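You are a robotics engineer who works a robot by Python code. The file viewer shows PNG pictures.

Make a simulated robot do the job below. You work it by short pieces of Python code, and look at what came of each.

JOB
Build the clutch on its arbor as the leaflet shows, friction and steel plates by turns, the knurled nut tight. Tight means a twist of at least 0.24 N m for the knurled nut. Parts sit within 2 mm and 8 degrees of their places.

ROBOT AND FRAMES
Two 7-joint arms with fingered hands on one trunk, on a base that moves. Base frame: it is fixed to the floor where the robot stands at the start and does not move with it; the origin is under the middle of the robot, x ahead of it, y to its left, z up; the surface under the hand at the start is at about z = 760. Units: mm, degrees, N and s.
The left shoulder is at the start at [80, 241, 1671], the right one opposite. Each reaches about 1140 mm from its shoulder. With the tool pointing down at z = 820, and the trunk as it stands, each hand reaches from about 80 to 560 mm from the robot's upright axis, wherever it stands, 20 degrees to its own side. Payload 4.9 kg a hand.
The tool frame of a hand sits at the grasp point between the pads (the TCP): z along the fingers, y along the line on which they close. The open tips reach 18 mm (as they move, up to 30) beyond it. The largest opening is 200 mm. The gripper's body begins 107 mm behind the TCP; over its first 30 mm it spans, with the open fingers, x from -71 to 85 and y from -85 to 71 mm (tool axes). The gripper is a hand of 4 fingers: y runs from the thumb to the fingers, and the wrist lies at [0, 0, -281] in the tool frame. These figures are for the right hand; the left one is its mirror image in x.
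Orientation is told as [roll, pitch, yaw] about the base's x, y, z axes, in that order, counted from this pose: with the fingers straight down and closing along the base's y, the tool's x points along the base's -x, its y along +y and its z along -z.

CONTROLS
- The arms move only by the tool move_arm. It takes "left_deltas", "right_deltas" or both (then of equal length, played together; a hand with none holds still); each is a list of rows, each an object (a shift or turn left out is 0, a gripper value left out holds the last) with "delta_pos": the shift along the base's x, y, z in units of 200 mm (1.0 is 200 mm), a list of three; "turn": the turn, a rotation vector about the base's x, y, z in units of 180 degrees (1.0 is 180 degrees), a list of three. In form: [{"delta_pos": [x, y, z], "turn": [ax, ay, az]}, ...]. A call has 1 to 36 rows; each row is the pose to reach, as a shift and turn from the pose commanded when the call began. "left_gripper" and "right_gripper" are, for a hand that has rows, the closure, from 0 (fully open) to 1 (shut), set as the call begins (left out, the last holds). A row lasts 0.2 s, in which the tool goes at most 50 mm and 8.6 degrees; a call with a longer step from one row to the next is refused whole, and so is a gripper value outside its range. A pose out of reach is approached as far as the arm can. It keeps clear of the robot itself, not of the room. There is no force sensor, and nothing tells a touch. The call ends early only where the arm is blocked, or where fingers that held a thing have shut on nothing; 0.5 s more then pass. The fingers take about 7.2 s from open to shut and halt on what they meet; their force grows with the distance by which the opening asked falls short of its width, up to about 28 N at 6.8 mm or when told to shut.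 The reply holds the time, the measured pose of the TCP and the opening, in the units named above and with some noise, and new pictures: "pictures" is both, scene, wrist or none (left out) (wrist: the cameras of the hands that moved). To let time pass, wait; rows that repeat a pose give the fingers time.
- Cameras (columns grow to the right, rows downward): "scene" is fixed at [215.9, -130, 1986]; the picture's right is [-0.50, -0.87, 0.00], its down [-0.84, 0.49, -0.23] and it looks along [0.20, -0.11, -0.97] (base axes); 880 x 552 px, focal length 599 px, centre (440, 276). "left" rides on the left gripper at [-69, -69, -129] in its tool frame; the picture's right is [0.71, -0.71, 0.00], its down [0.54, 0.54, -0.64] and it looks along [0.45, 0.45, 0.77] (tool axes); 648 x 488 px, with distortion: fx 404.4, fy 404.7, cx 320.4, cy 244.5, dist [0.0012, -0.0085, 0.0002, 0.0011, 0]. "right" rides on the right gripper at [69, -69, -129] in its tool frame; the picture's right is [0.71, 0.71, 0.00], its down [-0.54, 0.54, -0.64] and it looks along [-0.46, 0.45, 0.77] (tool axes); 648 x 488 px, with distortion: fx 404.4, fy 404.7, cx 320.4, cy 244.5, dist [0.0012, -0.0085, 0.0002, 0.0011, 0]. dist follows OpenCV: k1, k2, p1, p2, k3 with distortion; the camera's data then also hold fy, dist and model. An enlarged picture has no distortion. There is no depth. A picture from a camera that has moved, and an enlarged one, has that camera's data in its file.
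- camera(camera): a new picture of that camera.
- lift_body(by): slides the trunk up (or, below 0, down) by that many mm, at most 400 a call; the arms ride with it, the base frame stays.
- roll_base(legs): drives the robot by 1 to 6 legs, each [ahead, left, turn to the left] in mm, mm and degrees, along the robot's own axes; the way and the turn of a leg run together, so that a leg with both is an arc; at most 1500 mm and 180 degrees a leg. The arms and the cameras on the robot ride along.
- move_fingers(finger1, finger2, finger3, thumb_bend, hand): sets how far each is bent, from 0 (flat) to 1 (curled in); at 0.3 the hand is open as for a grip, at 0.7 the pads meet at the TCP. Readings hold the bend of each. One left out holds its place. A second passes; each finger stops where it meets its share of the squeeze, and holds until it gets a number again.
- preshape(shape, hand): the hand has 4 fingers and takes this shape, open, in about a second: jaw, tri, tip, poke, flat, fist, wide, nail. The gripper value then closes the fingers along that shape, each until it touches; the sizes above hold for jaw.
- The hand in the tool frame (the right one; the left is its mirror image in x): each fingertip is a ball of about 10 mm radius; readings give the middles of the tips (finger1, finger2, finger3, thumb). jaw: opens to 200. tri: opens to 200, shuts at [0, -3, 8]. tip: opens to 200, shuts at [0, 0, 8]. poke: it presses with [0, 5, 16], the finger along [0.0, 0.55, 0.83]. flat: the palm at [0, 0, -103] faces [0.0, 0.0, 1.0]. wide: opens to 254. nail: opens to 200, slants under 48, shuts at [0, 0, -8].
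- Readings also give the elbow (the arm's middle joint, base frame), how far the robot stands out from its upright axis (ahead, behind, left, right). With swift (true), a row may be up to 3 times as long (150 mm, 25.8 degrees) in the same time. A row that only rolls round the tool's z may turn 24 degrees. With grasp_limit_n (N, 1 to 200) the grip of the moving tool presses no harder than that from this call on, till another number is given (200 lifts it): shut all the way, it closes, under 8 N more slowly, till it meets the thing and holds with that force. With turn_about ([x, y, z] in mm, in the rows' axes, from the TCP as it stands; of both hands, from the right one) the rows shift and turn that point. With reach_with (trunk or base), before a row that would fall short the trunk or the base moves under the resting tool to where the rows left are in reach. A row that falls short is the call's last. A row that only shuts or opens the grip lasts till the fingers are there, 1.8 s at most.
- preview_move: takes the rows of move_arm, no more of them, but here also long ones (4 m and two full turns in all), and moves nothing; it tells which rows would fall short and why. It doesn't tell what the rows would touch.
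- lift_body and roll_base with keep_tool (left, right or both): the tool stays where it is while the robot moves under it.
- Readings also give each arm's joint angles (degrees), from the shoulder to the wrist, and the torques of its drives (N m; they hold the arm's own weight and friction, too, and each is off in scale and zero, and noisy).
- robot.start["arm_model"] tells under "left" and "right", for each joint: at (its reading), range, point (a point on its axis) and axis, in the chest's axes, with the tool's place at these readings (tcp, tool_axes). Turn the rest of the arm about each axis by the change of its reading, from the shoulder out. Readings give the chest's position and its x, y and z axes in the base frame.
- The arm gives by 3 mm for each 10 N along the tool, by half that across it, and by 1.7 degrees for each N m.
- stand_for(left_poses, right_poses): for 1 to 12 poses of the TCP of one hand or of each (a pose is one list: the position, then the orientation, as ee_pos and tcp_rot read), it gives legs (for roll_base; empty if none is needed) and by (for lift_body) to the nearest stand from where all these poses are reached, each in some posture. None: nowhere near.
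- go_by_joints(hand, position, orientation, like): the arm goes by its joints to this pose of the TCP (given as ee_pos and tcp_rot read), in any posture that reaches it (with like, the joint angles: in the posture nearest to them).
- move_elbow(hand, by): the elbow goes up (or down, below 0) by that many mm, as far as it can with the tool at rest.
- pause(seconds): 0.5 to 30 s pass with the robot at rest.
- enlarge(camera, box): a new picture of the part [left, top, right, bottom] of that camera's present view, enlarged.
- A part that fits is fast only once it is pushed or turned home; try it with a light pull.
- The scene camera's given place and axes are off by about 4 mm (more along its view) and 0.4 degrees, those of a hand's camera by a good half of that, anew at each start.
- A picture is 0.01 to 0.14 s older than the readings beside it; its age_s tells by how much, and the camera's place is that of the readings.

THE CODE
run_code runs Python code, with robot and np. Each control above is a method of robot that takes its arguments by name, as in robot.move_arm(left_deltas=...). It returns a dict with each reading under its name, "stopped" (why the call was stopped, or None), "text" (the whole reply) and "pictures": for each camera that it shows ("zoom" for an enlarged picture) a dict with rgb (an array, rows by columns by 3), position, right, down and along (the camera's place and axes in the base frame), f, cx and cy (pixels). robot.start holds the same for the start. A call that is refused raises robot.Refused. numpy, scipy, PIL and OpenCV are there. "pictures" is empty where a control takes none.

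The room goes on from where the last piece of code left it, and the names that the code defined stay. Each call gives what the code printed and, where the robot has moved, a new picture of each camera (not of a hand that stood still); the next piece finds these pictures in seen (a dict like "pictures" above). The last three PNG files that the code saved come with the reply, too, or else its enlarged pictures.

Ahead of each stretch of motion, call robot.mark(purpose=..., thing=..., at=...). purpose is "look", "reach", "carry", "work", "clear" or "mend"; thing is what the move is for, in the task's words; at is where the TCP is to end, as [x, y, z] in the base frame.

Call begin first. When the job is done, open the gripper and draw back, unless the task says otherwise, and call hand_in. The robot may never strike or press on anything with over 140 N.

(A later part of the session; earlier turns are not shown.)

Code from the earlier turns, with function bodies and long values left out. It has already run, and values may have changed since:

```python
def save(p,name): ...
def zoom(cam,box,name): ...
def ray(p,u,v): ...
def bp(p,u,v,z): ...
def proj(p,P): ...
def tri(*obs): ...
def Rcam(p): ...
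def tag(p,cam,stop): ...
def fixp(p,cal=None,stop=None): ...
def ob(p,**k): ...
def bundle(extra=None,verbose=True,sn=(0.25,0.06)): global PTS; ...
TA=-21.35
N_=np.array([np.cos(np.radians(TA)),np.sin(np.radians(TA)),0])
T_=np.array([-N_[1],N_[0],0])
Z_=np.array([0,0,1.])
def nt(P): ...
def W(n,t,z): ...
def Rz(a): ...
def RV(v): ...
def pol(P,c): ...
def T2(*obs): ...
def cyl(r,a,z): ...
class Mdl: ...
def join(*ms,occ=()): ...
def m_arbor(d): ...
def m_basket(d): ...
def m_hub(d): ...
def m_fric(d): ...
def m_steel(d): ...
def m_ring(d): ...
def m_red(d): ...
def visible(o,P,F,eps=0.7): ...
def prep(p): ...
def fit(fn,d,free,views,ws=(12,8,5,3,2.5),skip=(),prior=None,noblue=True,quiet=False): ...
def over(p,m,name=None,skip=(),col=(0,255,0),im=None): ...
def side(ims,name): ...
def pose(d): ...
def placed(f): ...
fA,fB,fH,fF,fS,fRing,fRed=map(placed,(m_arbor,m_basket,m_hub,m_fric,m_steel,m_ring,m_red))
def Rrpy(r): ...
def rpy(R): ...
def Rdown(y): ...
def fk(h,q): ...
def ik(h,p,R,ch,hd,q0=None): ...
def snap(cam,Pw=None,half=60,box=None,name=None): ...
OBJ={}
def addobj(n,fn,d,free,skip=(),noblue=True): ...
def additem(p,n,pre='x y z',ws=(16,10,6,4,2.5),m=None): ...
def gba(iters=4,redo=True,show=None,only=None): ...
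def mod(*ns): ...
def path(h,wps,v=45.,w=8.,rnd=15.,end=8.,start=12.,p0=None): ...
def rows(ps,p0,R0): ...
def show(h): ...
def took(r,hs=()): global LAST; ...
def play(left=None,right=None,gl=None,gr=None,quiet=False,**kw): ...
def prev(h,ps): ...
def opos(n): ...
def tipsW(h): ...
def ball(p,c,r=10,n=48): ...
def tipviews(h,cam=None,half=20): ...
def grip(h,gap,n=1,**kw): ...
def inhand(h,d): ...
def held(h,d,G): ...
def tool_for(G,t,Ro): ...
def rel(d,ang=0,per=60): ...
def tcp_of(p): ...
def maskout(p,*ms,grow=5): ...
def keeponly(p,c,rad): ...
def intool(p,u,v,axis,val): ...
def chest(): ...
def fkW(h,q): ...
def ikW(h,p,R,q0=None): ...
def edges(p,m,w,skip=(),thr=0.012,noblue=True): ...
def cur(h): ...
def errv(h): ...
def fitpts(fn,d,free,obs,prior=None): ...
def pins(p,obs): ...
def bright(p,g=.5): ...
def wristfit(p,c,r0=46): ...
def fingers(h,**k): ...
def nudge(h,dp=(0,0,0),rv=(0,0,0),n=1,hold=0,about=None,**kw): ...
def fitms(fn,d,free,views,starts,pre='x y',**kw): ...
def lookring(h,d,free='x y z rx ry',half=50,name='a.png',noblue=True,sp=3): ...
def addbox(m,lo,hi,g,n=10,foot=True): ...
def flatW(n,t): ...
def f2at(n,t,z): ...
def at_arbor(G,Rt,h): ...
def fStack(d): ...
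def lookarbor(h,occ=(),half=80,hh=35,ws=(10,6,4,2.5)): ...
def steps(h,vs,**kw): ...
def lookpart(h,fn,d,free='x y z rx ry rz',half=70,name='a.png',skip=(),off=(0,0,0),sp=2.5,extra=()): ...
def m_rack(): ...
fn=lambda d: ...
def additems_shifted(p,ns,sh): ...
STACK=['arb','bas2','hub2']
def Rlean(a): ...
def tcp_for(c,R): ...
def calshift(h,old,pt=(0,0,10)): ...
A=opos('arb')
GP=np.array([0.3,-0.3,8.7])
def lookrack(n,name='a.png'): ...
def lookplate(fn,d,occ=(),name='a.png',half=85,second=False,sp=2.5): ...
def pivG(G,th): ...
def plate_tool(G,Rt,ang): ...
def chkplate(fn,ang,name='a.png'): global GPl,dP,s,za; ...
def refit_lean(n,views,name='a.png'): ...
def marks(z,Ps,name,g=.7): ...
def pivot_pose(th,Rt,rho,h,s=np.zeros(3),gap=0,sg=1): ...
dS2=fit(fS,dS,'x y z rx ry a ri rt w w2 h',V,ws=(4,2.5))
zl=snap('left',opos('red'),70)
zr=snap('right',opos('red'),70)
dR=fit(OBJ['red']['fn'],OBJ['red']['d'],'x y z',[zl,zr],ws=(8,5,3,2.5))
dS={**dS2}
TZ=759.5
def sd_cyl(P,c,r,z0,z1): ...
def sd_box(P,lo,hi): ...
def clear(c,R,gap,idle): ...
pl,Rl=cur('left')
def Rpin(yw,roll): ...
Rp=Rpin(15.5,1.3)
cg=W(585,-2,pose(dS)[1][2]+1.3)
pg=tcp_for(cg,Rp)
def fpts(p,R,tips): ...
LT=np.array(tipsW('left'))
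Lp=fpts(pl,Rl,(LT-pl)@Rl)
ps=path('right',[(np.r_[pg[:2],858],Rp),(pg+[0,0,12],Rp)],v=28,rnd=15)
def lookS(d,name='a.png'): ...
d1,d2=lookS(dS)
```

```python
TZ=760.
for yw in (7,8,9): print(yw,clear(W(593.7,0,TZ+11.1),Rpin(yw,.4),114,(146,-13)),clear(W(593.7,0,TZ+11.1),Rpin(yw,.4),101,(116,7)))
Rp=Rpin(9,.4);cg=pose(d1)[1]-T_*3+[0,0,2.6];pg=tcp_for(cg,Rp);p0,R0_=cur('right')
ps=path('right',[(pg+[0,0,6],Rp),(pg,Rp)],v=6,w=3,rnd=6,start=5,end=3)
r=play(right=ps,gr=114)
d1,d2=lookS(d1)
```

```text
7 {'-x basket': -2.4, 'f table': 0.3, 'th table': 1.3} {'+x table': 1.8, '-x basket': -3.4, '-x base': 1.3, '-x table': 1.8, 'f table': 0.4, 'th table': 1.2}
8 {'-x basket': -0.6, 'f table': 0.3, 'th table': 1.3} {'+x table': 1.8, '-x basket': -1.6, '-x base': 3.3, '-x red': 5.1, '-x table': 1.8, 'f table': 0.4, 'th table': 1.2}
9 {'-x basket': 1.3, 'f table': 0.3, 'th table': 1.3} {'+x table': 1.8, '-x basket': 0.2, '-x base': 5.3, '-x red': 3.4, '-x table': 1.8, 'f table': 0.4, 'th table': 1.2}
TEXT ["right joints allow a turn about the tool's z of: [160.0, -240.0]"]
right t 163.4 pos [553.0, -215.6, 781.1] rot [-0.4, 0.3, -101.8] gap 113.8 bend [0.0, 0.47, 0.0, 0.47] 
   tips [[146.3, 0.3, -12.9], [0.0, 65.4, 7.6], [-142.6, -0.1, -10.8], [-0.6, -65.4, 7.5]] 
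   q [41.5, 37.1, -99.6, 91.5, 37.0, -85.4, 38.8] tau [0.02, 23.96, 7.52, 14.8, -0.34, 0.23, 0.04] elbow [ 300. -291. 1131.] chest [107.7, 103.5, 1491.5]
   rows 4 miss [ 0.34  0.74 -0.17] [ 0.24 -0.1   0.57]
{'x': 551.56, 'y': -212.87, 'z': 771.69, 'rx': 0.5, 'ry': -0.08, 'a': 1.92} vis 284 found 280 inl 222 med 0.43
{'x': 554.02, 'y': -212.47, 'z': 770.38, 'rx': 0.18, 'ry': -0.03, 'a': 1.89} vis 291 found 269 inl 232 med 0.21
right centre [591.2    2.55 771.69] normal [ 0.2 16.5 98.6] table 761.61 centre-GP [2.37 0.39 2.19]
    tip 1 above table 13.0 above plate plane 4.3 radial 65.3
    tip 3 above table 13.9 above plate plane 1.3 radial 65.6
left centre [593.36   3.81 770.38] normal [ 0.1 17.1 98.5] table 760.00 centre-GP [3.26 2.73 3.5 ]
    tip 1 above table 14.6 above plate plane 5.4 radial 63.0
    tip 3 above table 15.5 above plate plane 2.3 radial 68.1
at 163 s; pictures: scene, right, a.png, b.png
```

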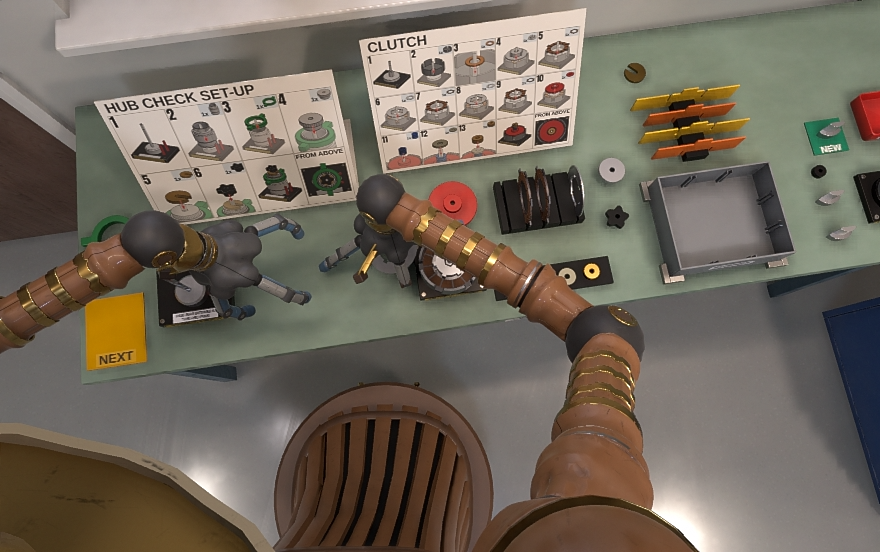

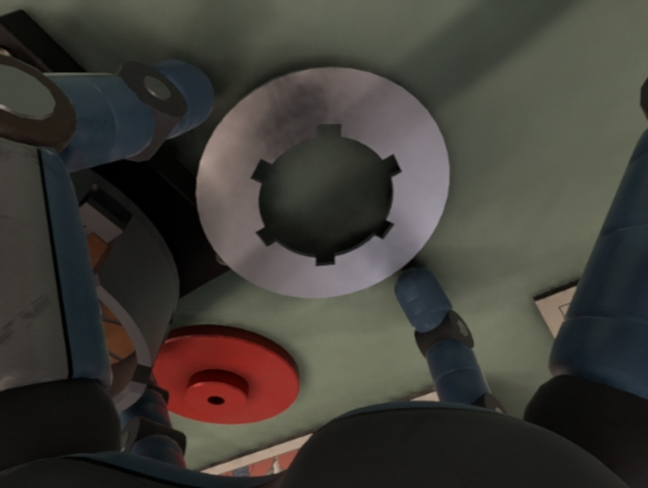

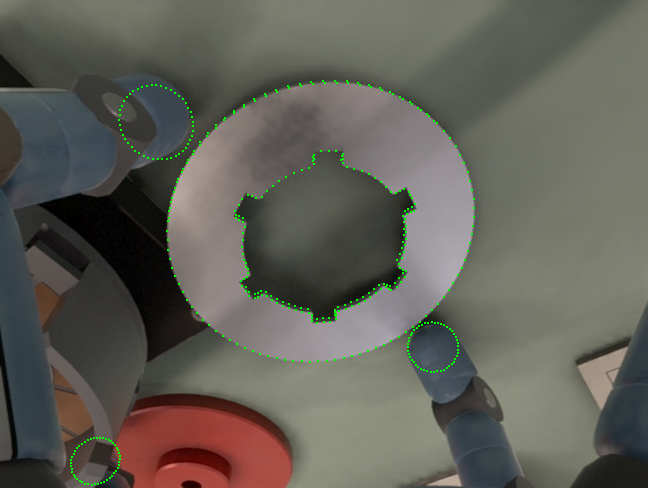

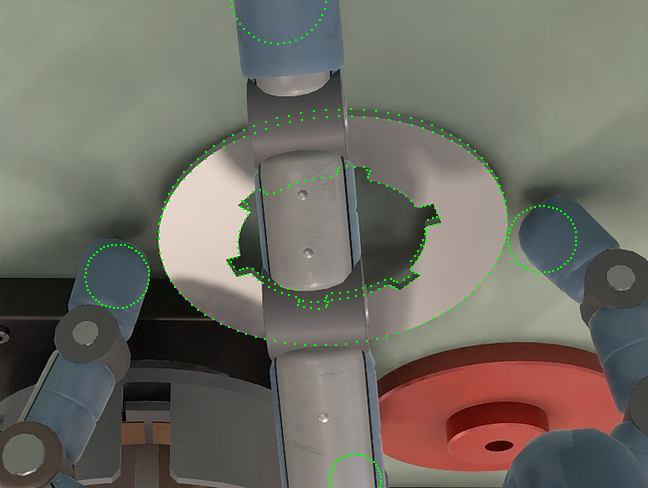

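```python
steps('right',[[0,0,-1.8]])
d1,d2=lookS(d1)
zl=snap('left',tipsW('right')[1],22);bright(zl,.6).save('c.png')
```

```text
TEXT ["right joints allow a turn about the tool's z of: [160.0, -240.0]"]
right t 163.9 pos [552.4, -216.3, 781.2] rot [-0.4, 0.2, -101.8] gap 113.9 bend [0.0, 0.47, 0.0, 0.47] 
   tips [[146.3, 0.3, -12.9], [0.0, 65.4, 7.6], [-144.4, 0.3, -11.1], [-0.6, -65.4, 7.5]] 
   q [41.5, 37.1, -99.7, 91.4, 36.9, -85.2, 38.7] tau [-0.34, 23.02, 7.48, 14.44, -0.31, 0.26, 0.01] elbow [ 300. -291. 1130.] chest [107.7, 103.5, 1491.5]
{'x': 551.26, 'y': -213.56, 'z': 770.83, 'rx': 0.52, 'ry': -0.16, 'a': 1.93} vis 284 found 280 inl 222 med 0.44
{'x': 554.06, 'y': -212.47, 'z': 770.35, 'rx': 0.14, 'ry': -0.04, 'a': 1.91} vis 291 found 262 inl 225 med 0.18
right centre [591.18   1.79 770.83] normal [ 0.1 16.4 98.6] table 760.80 centre-GP [2.63 0.47 0.93]
    tip 1 above table 11.7 above plate plane 3.0 radial 65.3
    tip 3 above table 12.5 above plate plane 0.0 radial 65.7
left centre [593.39   3.83 770.35] normal [ 0.  17.1 98.5] table 759.95 centre-GP [4.27 2.99 1.41]
    tip 1 above table 12.6 above plate plane 3.2 radial 62.8
    tip 3 above table 13.3 above plate plane 0.1 radial 68.3
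at 164 s; pictures: scene, a.png, b.png, c.png
```

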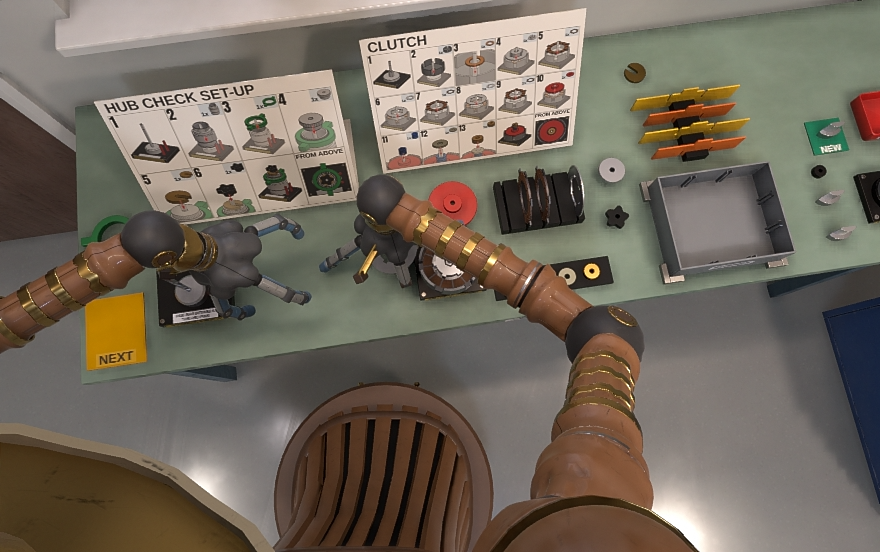

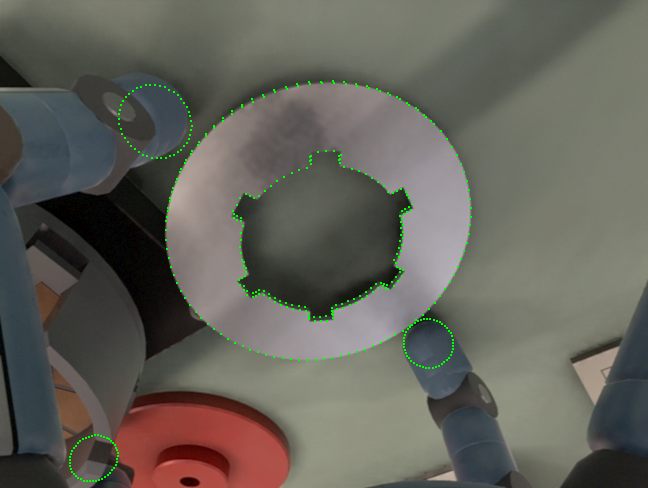

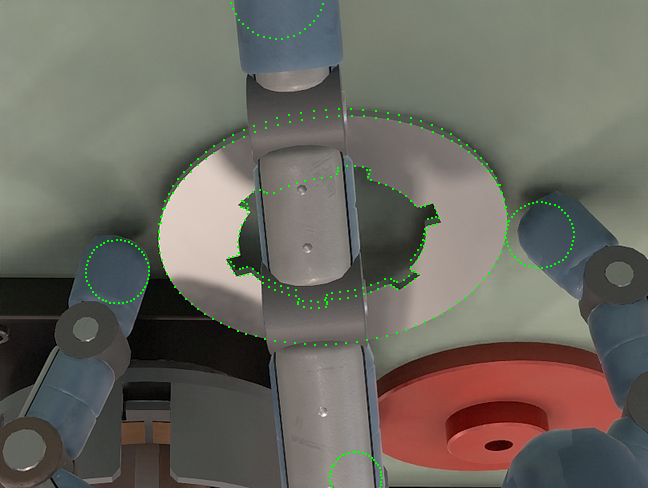

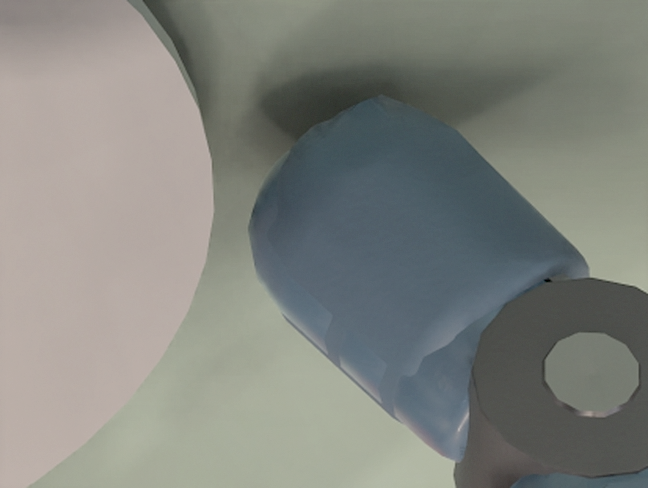

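```python
steps('right',[[0,0,-1.1]])
d1,d2=lookS(d1)
e=(pose(d1)[1]-cur('right')[0])@cur('right')[1]-GP
if -0.7<e[2]<0.35:
    grip('right',94,n=7,grasp_limit_n=5)
    d1,d2=lookS(d1)
zl=snap('left',tipsW('right')[1],22);bright(zl,.6).save('c.png')
```

```text
TEXT ["right joints allow a turn about the tool's z of: [160.0, -240.0]"]
right t 164.4 pos [552.3, -216.6, 778.9] rot [-0.2, 0.2, -101.7] gap 113.9 bend [0.0, 0.47, 0.0, 0.47] 
   tips [[146.3, 0.3, -12.9], [0.0, 65.4, 7.6], [-144.4, 0.3, -11.1], [-0.6, -65.4, 7.5]] 
   q [41.6, 37.0, -99.8, 91.3, 36.8, -85.1, 38.7] tau [0.68, 22.45, 6.74, 13.84, -0.29, 0.17, -0.01] elbow [ 300. -291. 1130.] chest [107.6, 103.6, 1491.6]
{'x': 551.86, 'y': -213.33, 'z': 770.33, 'rx': 0.47, 'ry': -0.19, 'a': 2.09} vis 283 found 279 inl 219 med 0.44
{'x': 554.02, 'y': -212.53, 'z': 770.29, 'rx': 0.13, 'ry': -0.05, 'a': 1.96} vis 291 found 270 inl 223 med 0.21
right centre [591.65   2.22 770.33] normal [-0.  16.5 98.6] table 760.26 centre-GP [2.67 0.65 0.15]
    tip 1 above table 11.1 above plate plane 2.4 radial 65.1
    tip 3 above table 11.6 above plate plane -0.9 radial 65.9
left centre [593.37   3.75 770.29] normal [ 0.  17.1 98.5] table 759.88 centre-GP [3.89 2.61 0.2 ]
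    tip 1 above table 11.5 above plate plane 2.2 radial 63.2
    tip 3 above table 12.0 above plate plane -1.2 radial 67.9
TEXT ["right joints allow a turn about the tool's z of: [160.0, -240.0]"]
right t 166.6 pos [552.4, -216.6, 778.8] rot [-0.1, 0.2, -101.7] gap 102.4 bend [0.22, 0.49, 0.14, 0.5] 
   tips [[121.7, -0.3, 4.2], [-0.4, 62.5, 7.6], [-131.5, -0.7, -1.9], [0.6, -58.3, 8.5]] 
   q [41.6, 37.0, -99.8, 91.4, 36.7, -85.1, 38.7] tau [0.09, 22.71, 6.97, 13.91, -0.07, 0.05, 0.05] elbow [ 300. -291. 1130.] chest [107.7, 103.6, 1491.5]
{'x': 552.67, 'y': -213.48, 'z': 770.51, 'rx': 0.69, 'ry': 0.17, 'a': 1.88} vis 283 found 276 inl 211 med 0.48
{'x': 554.9, 'y': -212.46, 'z': 770.4, 'rx': 0.35, 'ry': 0.2, 'a': 1.77} vis 285 found 252 inl 218 med 0.20
right centre [592.46   2.38 770.51] normal [ 0.7 16.4 98.6] table 760.50 centre-GP [ 2.8   1.36 -0.18]
    tip 1 above table 10.8 above plate plane 2.3 radial 61.5
    tip 3 above table 10.2 above plate plane -2.3 radial 59.4
left centre [594.17   4.14 770.4 ] normal [ 0.5 16.9 98.6] table 760.09 centre-GP [ 4.24  3.35 -0.07]
    tip 1 above table 11.2 above plate plane 2.1 radial 59.6
    tip 3 above table 10.6 above plate plane -2.5 radial 61.4
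at 167 s; pictures: scene, right, a.png, b.png, c.png
```

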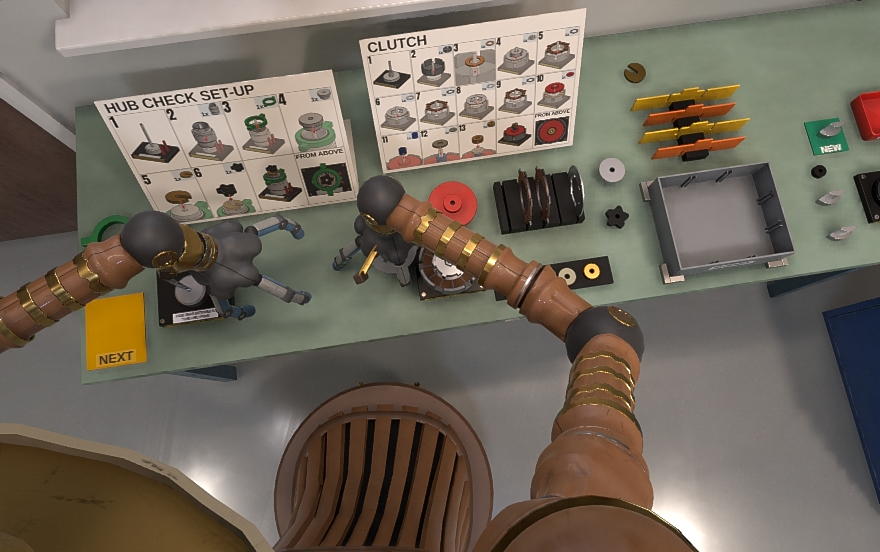

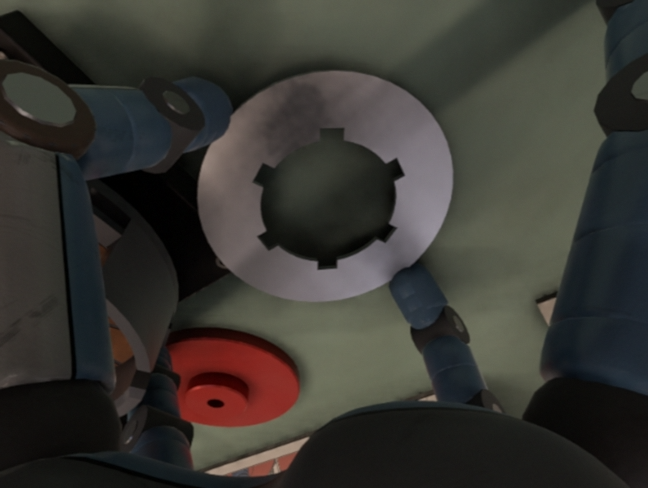

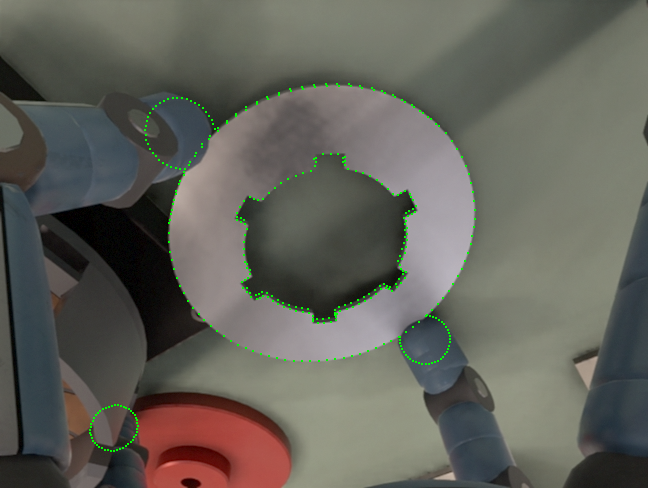

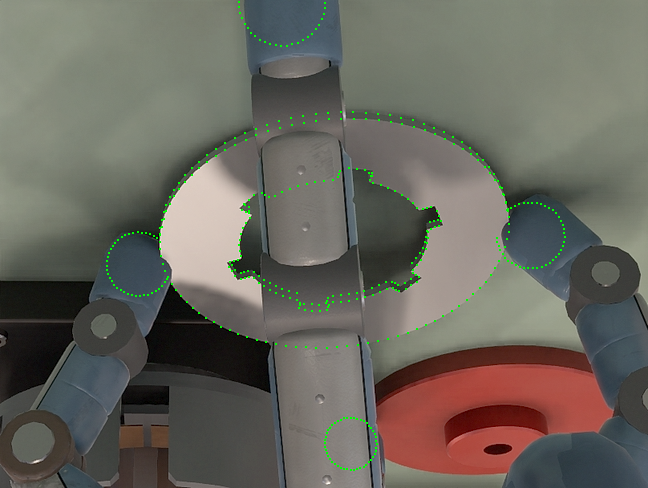

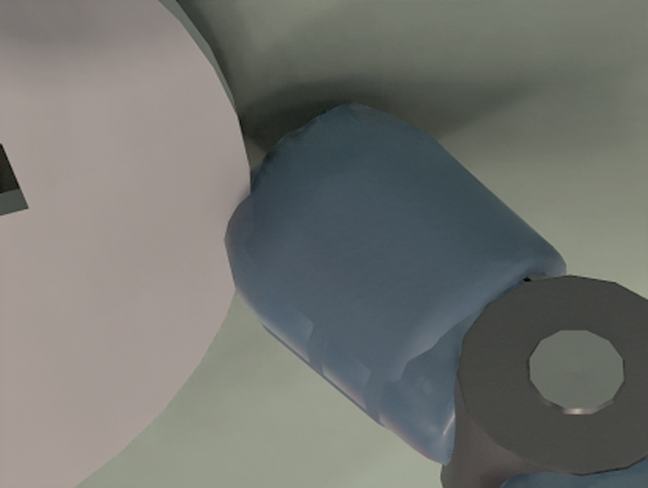

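```python
GPl=inhand('right',d1);dP=d1
steps('right',[[0,0,2],[0,0,6]])
d1,d2=lookS(held('right',dP,GPl))
```

```text
TEXT ["right joints allow a turn about the tool's z of: [160.0, -240.0]"]
right t 167.5 pos [551.3, -216.3, 783.9] rot [-0.2, 0.3, -101.7] gap 97.1 bend [0.22, 0.51, 0.14, 0.51] 
   tips [[121.7, -0.3, 4.2], [0.1, 58.3, 6.7], [-131.5, -0.7, -1.9], [-0.2, -56.4, 7.3]] 
   q [41.7, 37.2, -99.6, 92.0, 36.9, -85.8, 38.9] tau [-0.32, 23.56, 7.83, 14.38, -0.17, 0.16, 0.06] elbow [ 301. -291. 1131.] chest [107.6, 103.5, 1491.5]
{'x': 555.59, 'y': -214.17, 'z': 771.9, 'rx': 1.75, 'ry': 3.35, 'a': -1.33} vis 282 found 272 inl 217 med 0.49
{'x': 551.08, 'y': -229.8, 'z': 767.3, 'rx': -4.04, 'ry': -2.04, 'a': -0.25} vis 278 found 136 inl 70 med 0.98
right centre [595.43   2.8  771.9 ] normal [ 7.3 15.7 98.5] table 761.37 centre-GP [2.23 4.68 4.56]
    tip 1 above table 16.9 above plate plane 11.2 radial 53.2
    tip 3 above table 16.7 above plate plane -0.3 radial 61.1
left centre [596.92 -13.4  767.3 ] normal [-4.9 21.6 97.5] table 754.22 centre-GP [-14.01   3.46   9.1 ]
    tip 1 above table 24.0 above plate plane 13.0 radial 56.4
    tip 3 above table 23.9 above plate plane 14.2 radial 60.3
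at 167 s; pictures: scene, right, a.png, b.png
```

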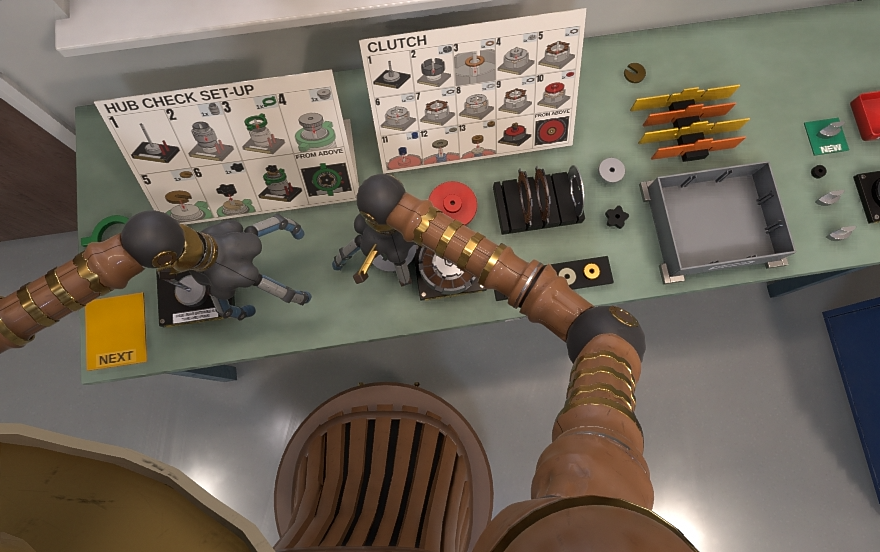

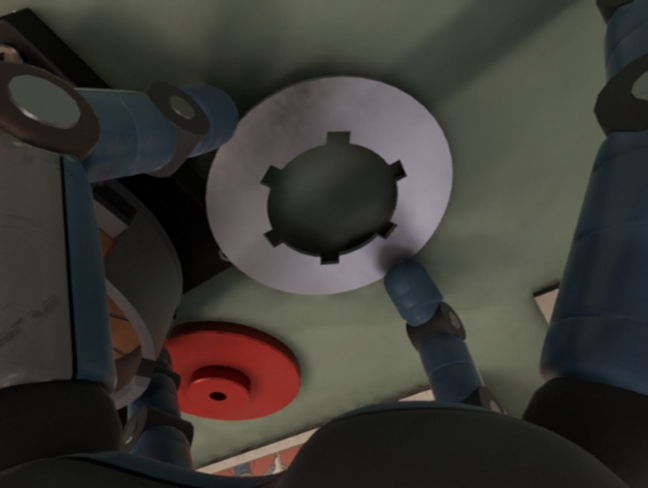

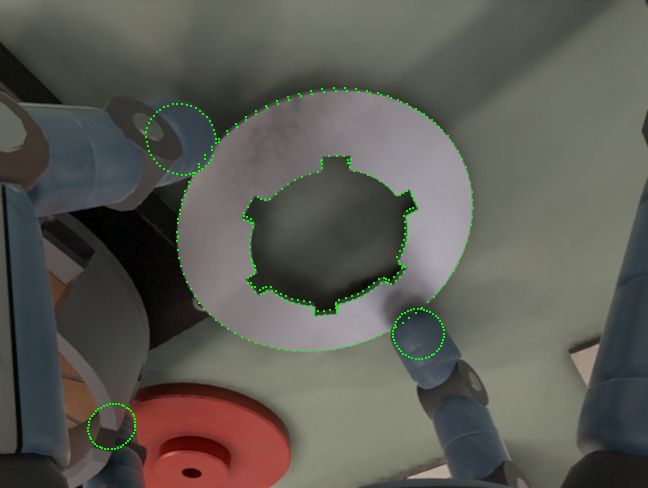

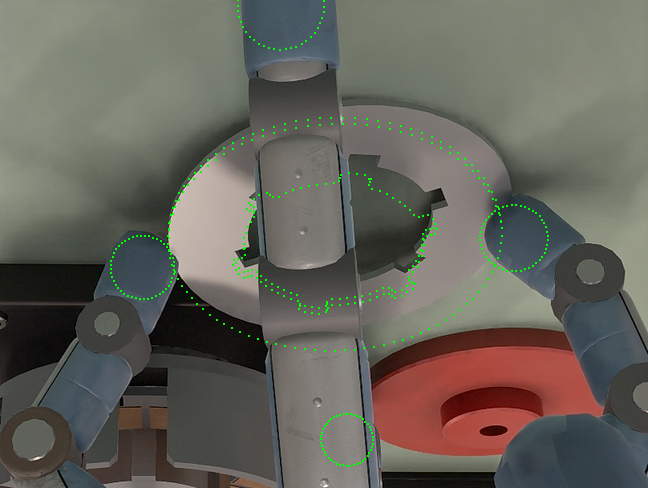

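```python
robot.mark(purpose='mend',thing='steel plate',at=[float(x) for x in W(657,0,795)])
grip('right',110,n=2,grasp_limit_n=8)
p0,R0_=cur('right');Rv=Rpin(0,0)
ph=tcp_for(W(592+65,-2,760+30),Rv)
ps=path('right',[(p0+[0,0,17]-N_*2,R0_,8),(ph,Rv)],v=22,rnd=10,start=6)
r=play(right=ps)
d1,d2=lookS({**dS,'x':556.5,'y':-213.5,'z':770.4,'rx':.3,'ry':.3})
```

```text
TEXT ["right joints allow a turn about the tool's z of: [160.0, -240.0]"]
right t 169.1 pos [551.3, -216.2, 783.9] rot [-0.2, 0.3, -101.7] gap 110.0 bend [0.0, 0.48, 0.0, 0.48] 
   tips [[146.6, -0.2, -13.2], [-0.6, 64.7, 7.8], [-142.4, 0.6, -10.1], [-0.1, -64.4, 7.3]] 
   q [41.7, 37.2, -99.6, 92.0, 36.9, -85.8, 38.9] tau [-0.17, 23.48, 7.34, 14.65, -0.21, 0.22, 0.01] elbow [ 301. -291. 1131.] chest [107.7, 103.5, 1491.5]
TEXT ["right joints allow a turn about the tool's z of: [150.0, -240.0]"]
right t 170.8 pos [612.0, -242.1, 798.4] rot [-0.3, -0.1, -111.6] gap 110.1 bend [0.0, 0.48, 0.0, 0.48] 
   tips [[146.6, -0.2, -13.2], [-0.6, 64.7, 7.8], [-143.1, 0.4, -11.1], [-0.1, -64.4, 7.3]] 
   q [32.2, 39.6, -89.3, 83.4, 39.8, -85.2, 44.6] tau [0.43, 29.27, 7.85, 14.36, -0.36, 0.27, -0.05] elbow [ 343. -270. 1148.] chest [108.1, 103.4, 1491.8]
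   rows 6 miss [-0.48 -0.95  1.62] [ 0.2   0.1  -0.19]
{'x': 555.5, 'y': -215.33, 'z': 772.24, 'rx': 0.68, 'ry': -0.14, 'a': 1.11} vis 202 found 180 inl 136 med 0.37
{'x': 557.96, 'y': -213.44, 'z': 770.32, 'rx': 0.23, 'ry': -0.09, 'a': 0.98} vis 267 found 262 inl 249 med 0.20
right centre [595.77   1.68 772.24] normal [ 0.2 16.2 98.7] table 762.33 centre-GP [  4.46 -61.06  19.57]
    tip 1 above table 30.0 above plate plane 19.1 radial 126.4
    tip 3 above table 30.9 above plate plane 19.9 radial 8.8
left centre [597.37   4.34 770.32] normal [-0.  16.9 98.6] table 760.01 centre-GP [  7.12 -59.46  21.49]
    tip 1 above table 32.3 above plate plane 20.2 radial 125.1
    tip 3 above table 33.2 above plate plane 21.3 radial 12.2
at 171 s; pictures: scene, right, a.png, b.png
```

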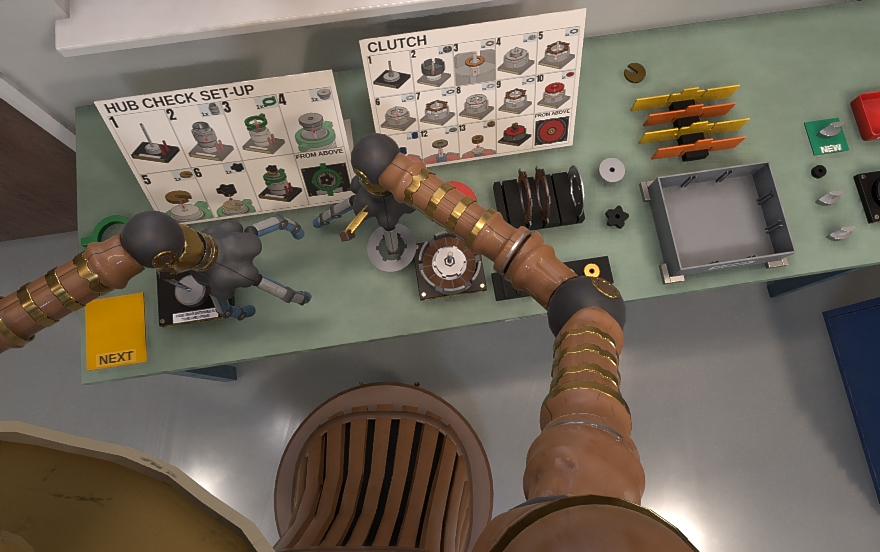

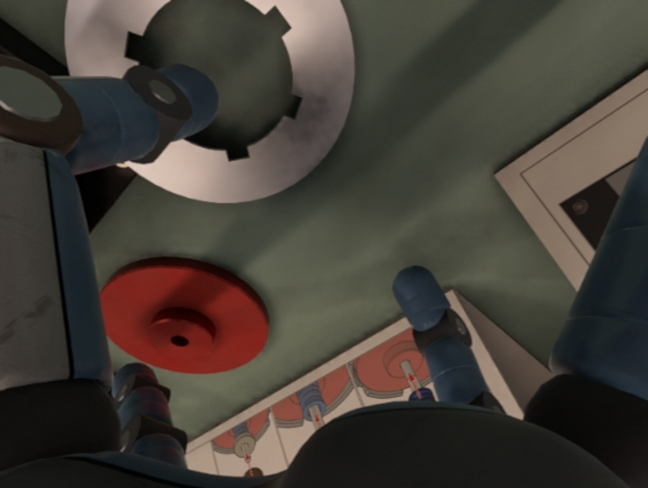

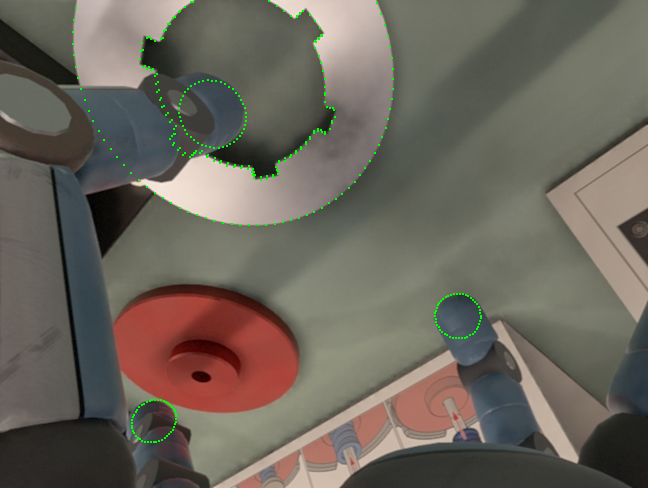

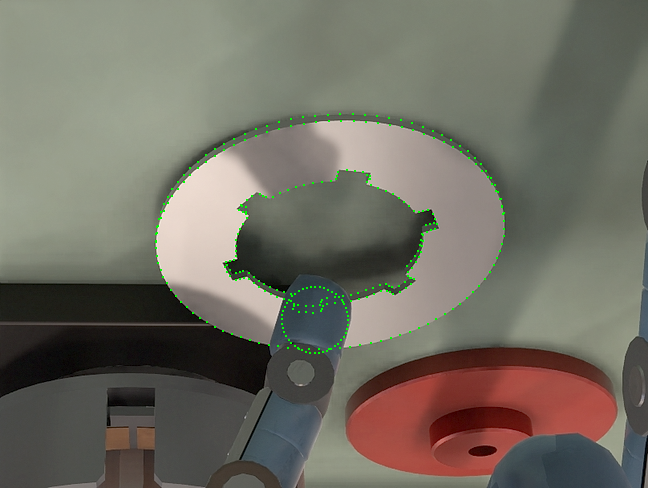

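```python
vs=[N_*n_+T_*t_+Z_*z_ for n_,t_,z_ in [(-1,-2,-6),(-2,-6,-13),(-2.8,-12,-15.5),(-3,-17,-15),(-3,-22,-14),(-3,-26,-13.3),(-3,-28.5,-13)]]
robot.mark(purpose='mend',thing='steel plate',at=[float(x) for x in cur('right')[0]+vs[-1]])
steps('right',vs)
c=pose(d2)[1]-T_*13-N_*2.5+Z_*1.3
d1,d2=lookS({**d2,'x':c[0],'y':c[1],'z':c[2]})
```

```text
TEXT ["right joints allow a turn about the tool's z of: [150.0, -240.0]"]
right t 172.5 pos [599.5, -267.6, 783.4] rot [-0.1, 0.4, -111.6] gap 110.0 bend [0.0, 0.48, 0.0, 0.48] 
   tips [[146.6, -0.2, -13.2], [-0.6, 64.7, 7.8], [-143.1, 0.4, -11.1], [-0.1, -64.4, 7.3]] 
   q [36.1, 38.7, -90.6, 82.9, 39.0, -83.8, 41.5] tau [-0.02, 29.48, 8.07, 13.04, -0.42, -0.1, -0.11] elbow [ 327. -281. 1142.] chest [107.9, 103.4, 1491.8]
{'x': 548.54, 'y': -228.86, 'z': 773.65, 'rx': 0.47, 'ry': 3.42, 'a': 2.83} vis 194 found 175 inl 125 med 0.47
{'x': 550.16, 'y': -226.4, 'z': 771.85, 'rx': 0.15, 'ry': 3.22, 'a': 2.81} vis 267 found 256 inl 245 med 0.15
right centre [594.21 -13.45 773.65] normal [ 5.8 18.8 98.1] table 761.93 centre-GP [ 17.37 -60.83   3.55]
    tip 1 above table 16.1 above plate plane 8.0 radial 127.0
    tip 3 above table 16.6 above plate plane 1.3 radial 18.7
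left centre [594.83 -10.57 771.85] normal [ 5.2 19.1 98. ] table 760.00 centre-GP [ 20.24 -60.22   5.37]
    tip 1 above table 18.0 above plate plane 8.4 radial 126.9
    tip 3 above table 18.5 above plate plane 2.4 radial 21.9
at 172 s; pictures: scene, right, a.png, b.png
```

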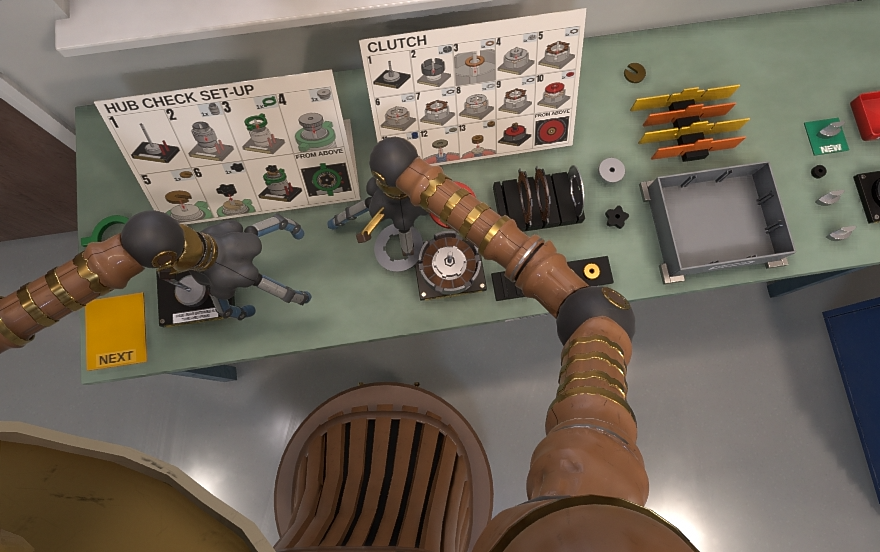

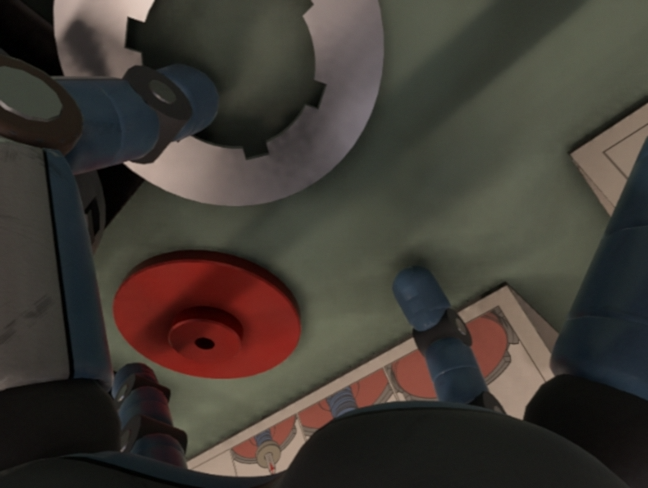

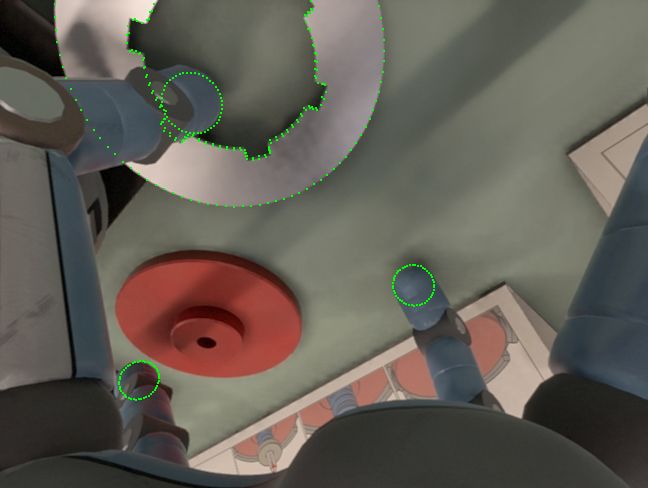

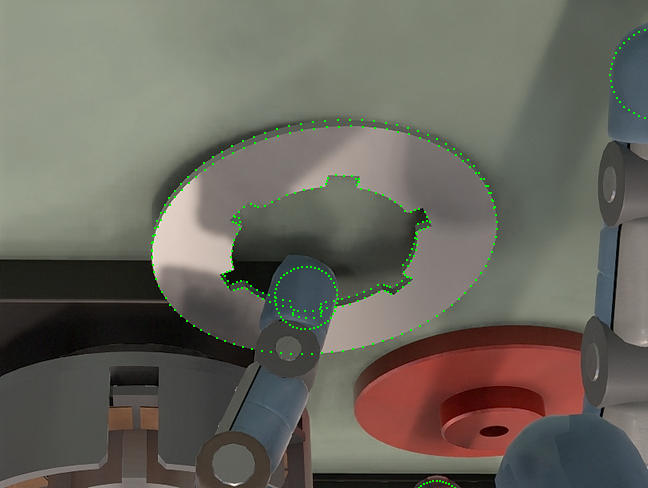

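```python
def Rpin(yw,roll,lean=0):
    return RV(-(Rz(yw)@N_)*lean)@RV((Rz(yw)@T_)*roll)@Rdown(TA-90+yw)
for ln,yw in ((0,10),(4,8),(6,7),(7,6),(7,5),(8,5)): print(ln,yw,clear(W(595.3,-15.5,TZ+11.3),Rpin(yw,.7,ln),114,(144,-11.5)))
Rp=Rpin(6.5,.7,6.5);p0,R0_=cur('right')
ph=tcp_for(W(594,-17,TZ+30),Rp)
robot.mark(purpose='mend',thing='steel plate',at=[float(x) for x in ph-[0,0,18]])
ps=path('right',[(p0+T_*5+[0,0,1],R0_,6),(p0+T_*8+[0,0,18],R0_,10),(ph,Rp)],v=22,rnd=8,start=5)
r=play(right=ps,gr=115)
d1,d2=lookS({**d2,'ry':1})
```

```text
0 10 {'-x basket': 5.4, 'f table': 0.2, 'th base': 2.0, 'th table': 1.8}
4 8 {'-x basket': 2.8, 'f table': 0.2, 'th base': 4.3, 'th table': 1.8}
6 7 {'+x table': 5.3, '-x basket': 1.7, 'f table': 0.2, 'th base': 5.5, 'th table': 1.8}
7 6 {'+x table': 2.8, '-x basket': 0.3, 'f table': 0.2, 'th table': 1.8}
7 5 {'+x table': 2.8, '-x basket': -1.4, 'f table': 0.2, 'th table': 1.8}
8 5 {'+x table': 0.3, '-x basket': -1.1, 'f table': 0.2, 'th table': 1.8}
TEXT ["right joints allow a turn about the tool's z of: [150.0, -250.0]"]
right t 174.0 pos [547.6, -231.6, 797.6] rot [-0.9, -6.7, -104.7] gap 114.6 bend [0.0, 0.47, 0.0, 0.47] 
   tips [[146.6, -0.2, -13.2], [0.4, 67.3, 7.7], [-143.1, 0.4, -11.1], [-0.3, -66.9, 7.2]] 
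   q [38.9, 38.2, -99.0, 92.7, 33.5, -91.8, 44.7] tau [-0.53, 25.21, 8.05, 14.02, -0.36, -0.06, -0.05] elbow [ 315. -286. 1135.] chest [107.8, 103.6, 1491.7]
   rows 6 miss [0.66 1.5  0.55] [-0.16  0.22  0.08]
{'x': 548.24, 'y': -226.64, 'z': 773.41, 'rx': 0.34, 'ry': 3.55, 'a': 2.96} vis 289 found 286 inl 229 med 0.40
{'x': 549.87, 'y': -226.98, 'z': 771.72, 'rx': 0.06, 'ry': 3.25, 'a': 2.89} vis 292 found 257 inl 223 med 0.19
right centre [593.13 -11.49 773.41] normal [ 5.9 19.  98. ] table 761.52 centre-GP [ 5.96 -0.22 16.56]
    tip 1 above table 29.0 above plate plane 21.5 radial 66.9
    tip 3 above table 31.6 above plate plane 13.2 radial 67.8
left centre [594.77 -11.22 771.72] normal [ 5.2 19.3 98. ] table 759.79 centre-GP [ 6.24  1.47 18.2 ]
    tip 1 above table 30.7 above plate plane 22.6 radial 65.3
    tip 3 above table 33.3 above plate plane 15.1 radial 69.6
at 174 s; pictures: scene, right, a.png, b.png
```

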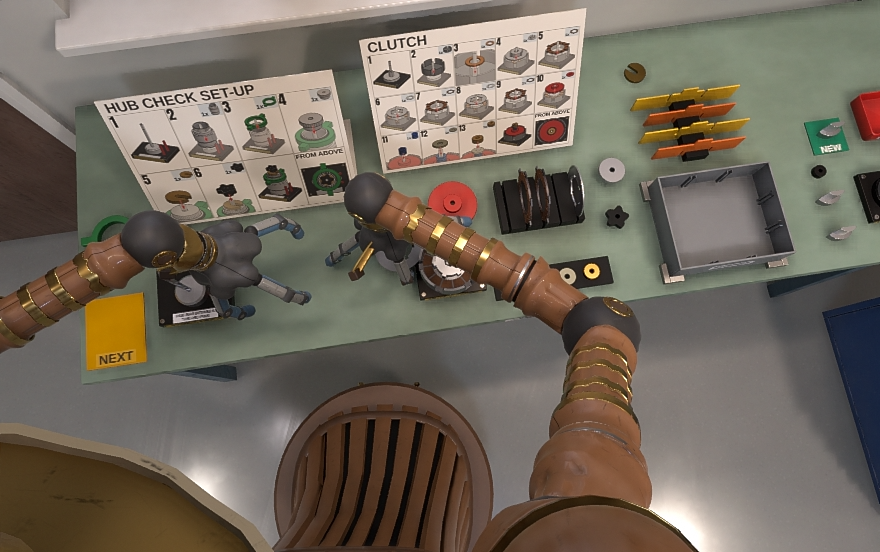

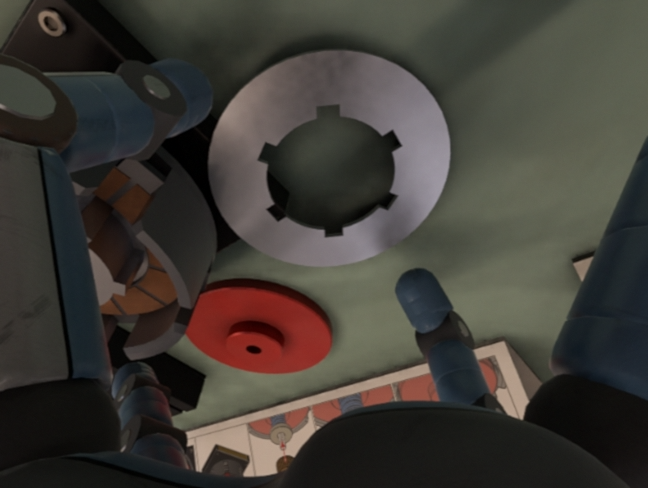

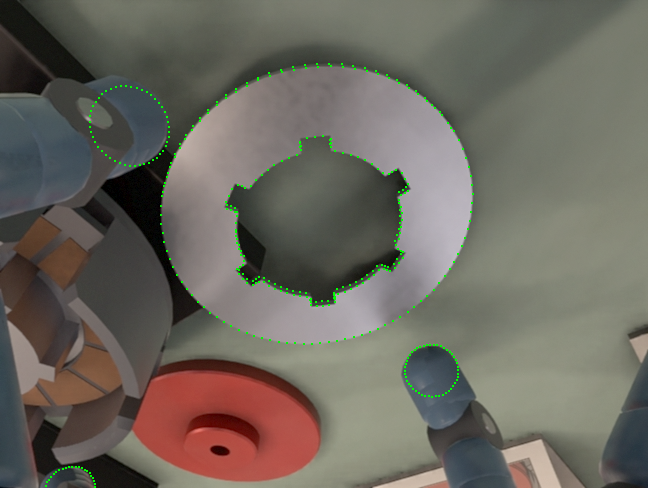

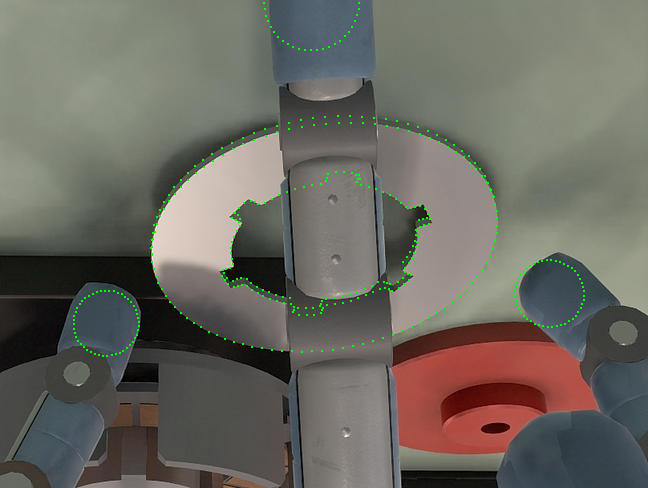

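```python
Rp=Rpin(6.8,2.6,5.5);up_=-(Rz(6.8)@T_)
print(clear(W(594.8,-11.2,TZ+12.9)+up_*7,Rp,114,(144,-11.5)),clear(W(594.8,-11.2,TZ+12.9)+up_*7,Rp,101,(130,-2)))
cg=pose(d1)[1]+up_*7+[0,0,2.2];pg=tcp_for(cg,Rp)
robot.mark(purpose='mend',thing='steel plate',at=[float(x) for x in pg])
ps=path('right',[(pg+[0,0,7],Rp),(pg,Rp)],v=7,w=3,rnd=6,start=5,end=3)
r=play(right=ps)
d1,d2=lookS(d1)
```

```text
{'-x basket': 4.1, 'f table': -0.4, 'th base': 3.3, 'th table': 5.6} {'+x table': 0.1, '-x basket': -0.2, 'f table': -0.1, 'th base': 4.1, 'th table': 5.3}
TEXT ["right joints allow a turn about the tool's z of: [160.0, -240.0]"]
right t 175.1 pos [547.6, -233.4, 783.3] rot [-2.6, -5.2, -104.6] gap 114.6 bend [0.0, 0.47, 0.0, 0.47] 
   tips [[146.6, -0.2, -13.2], [0.4, 67.3, 7.7], [-143.1, 0.4, -11.1], [-0.3, -66.9, 7.2]] 
   q [38.3, 38.3, -98.4, 89.8, 35.7, -90.0, 43.0] tau [-0.26, 24.94, 8.17, 13.6, -0.47, 0.05, 0.05] elbow [ 317. -285. 1136.] chest [107.7, 103.5, 1491.8]
   rows 3 miss [-0.67 -0.19  0.29] [ 0.12 -0.05 -0.05]
{'x': 548.25, 'y': -226.69, 'z': 773.05, 'rx': 0.44, 'ry': 3.34, 'a': 2.83} vis 289 found 286 inl 233 med 0.43
{'x': 549.92, 'y': -226.69, 'z': 771.82, 'rx': 0.14, 'ry': 3.24, 'a': 2.89} vis 292 found 256 inl 228 med 0.20
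right centre [593.16 -11.53 773.05] normal [ 5.6 18.7 98.1] table 761.35 centre-GP [7.52 0.71 2.12]
    tip 1 above table 12.5 above plate plane 4.7 radial 67.2
    tip 3 above table 19.1 above plate plane 0.7 radial 67.9
left centre [594.71 -10.93 771.82] normal [ 5.3 19.2 98. ] table 759.96 centre-GP [8.05 2.38 3.23]
    tip 1 above table 13.9 above plate plane 5.4 radial 65.6
    tip 3 above table 20.5 above plate plane 1.9 radial 69.7
at 175 s; pictures: scene, right, a.png, b.png
```

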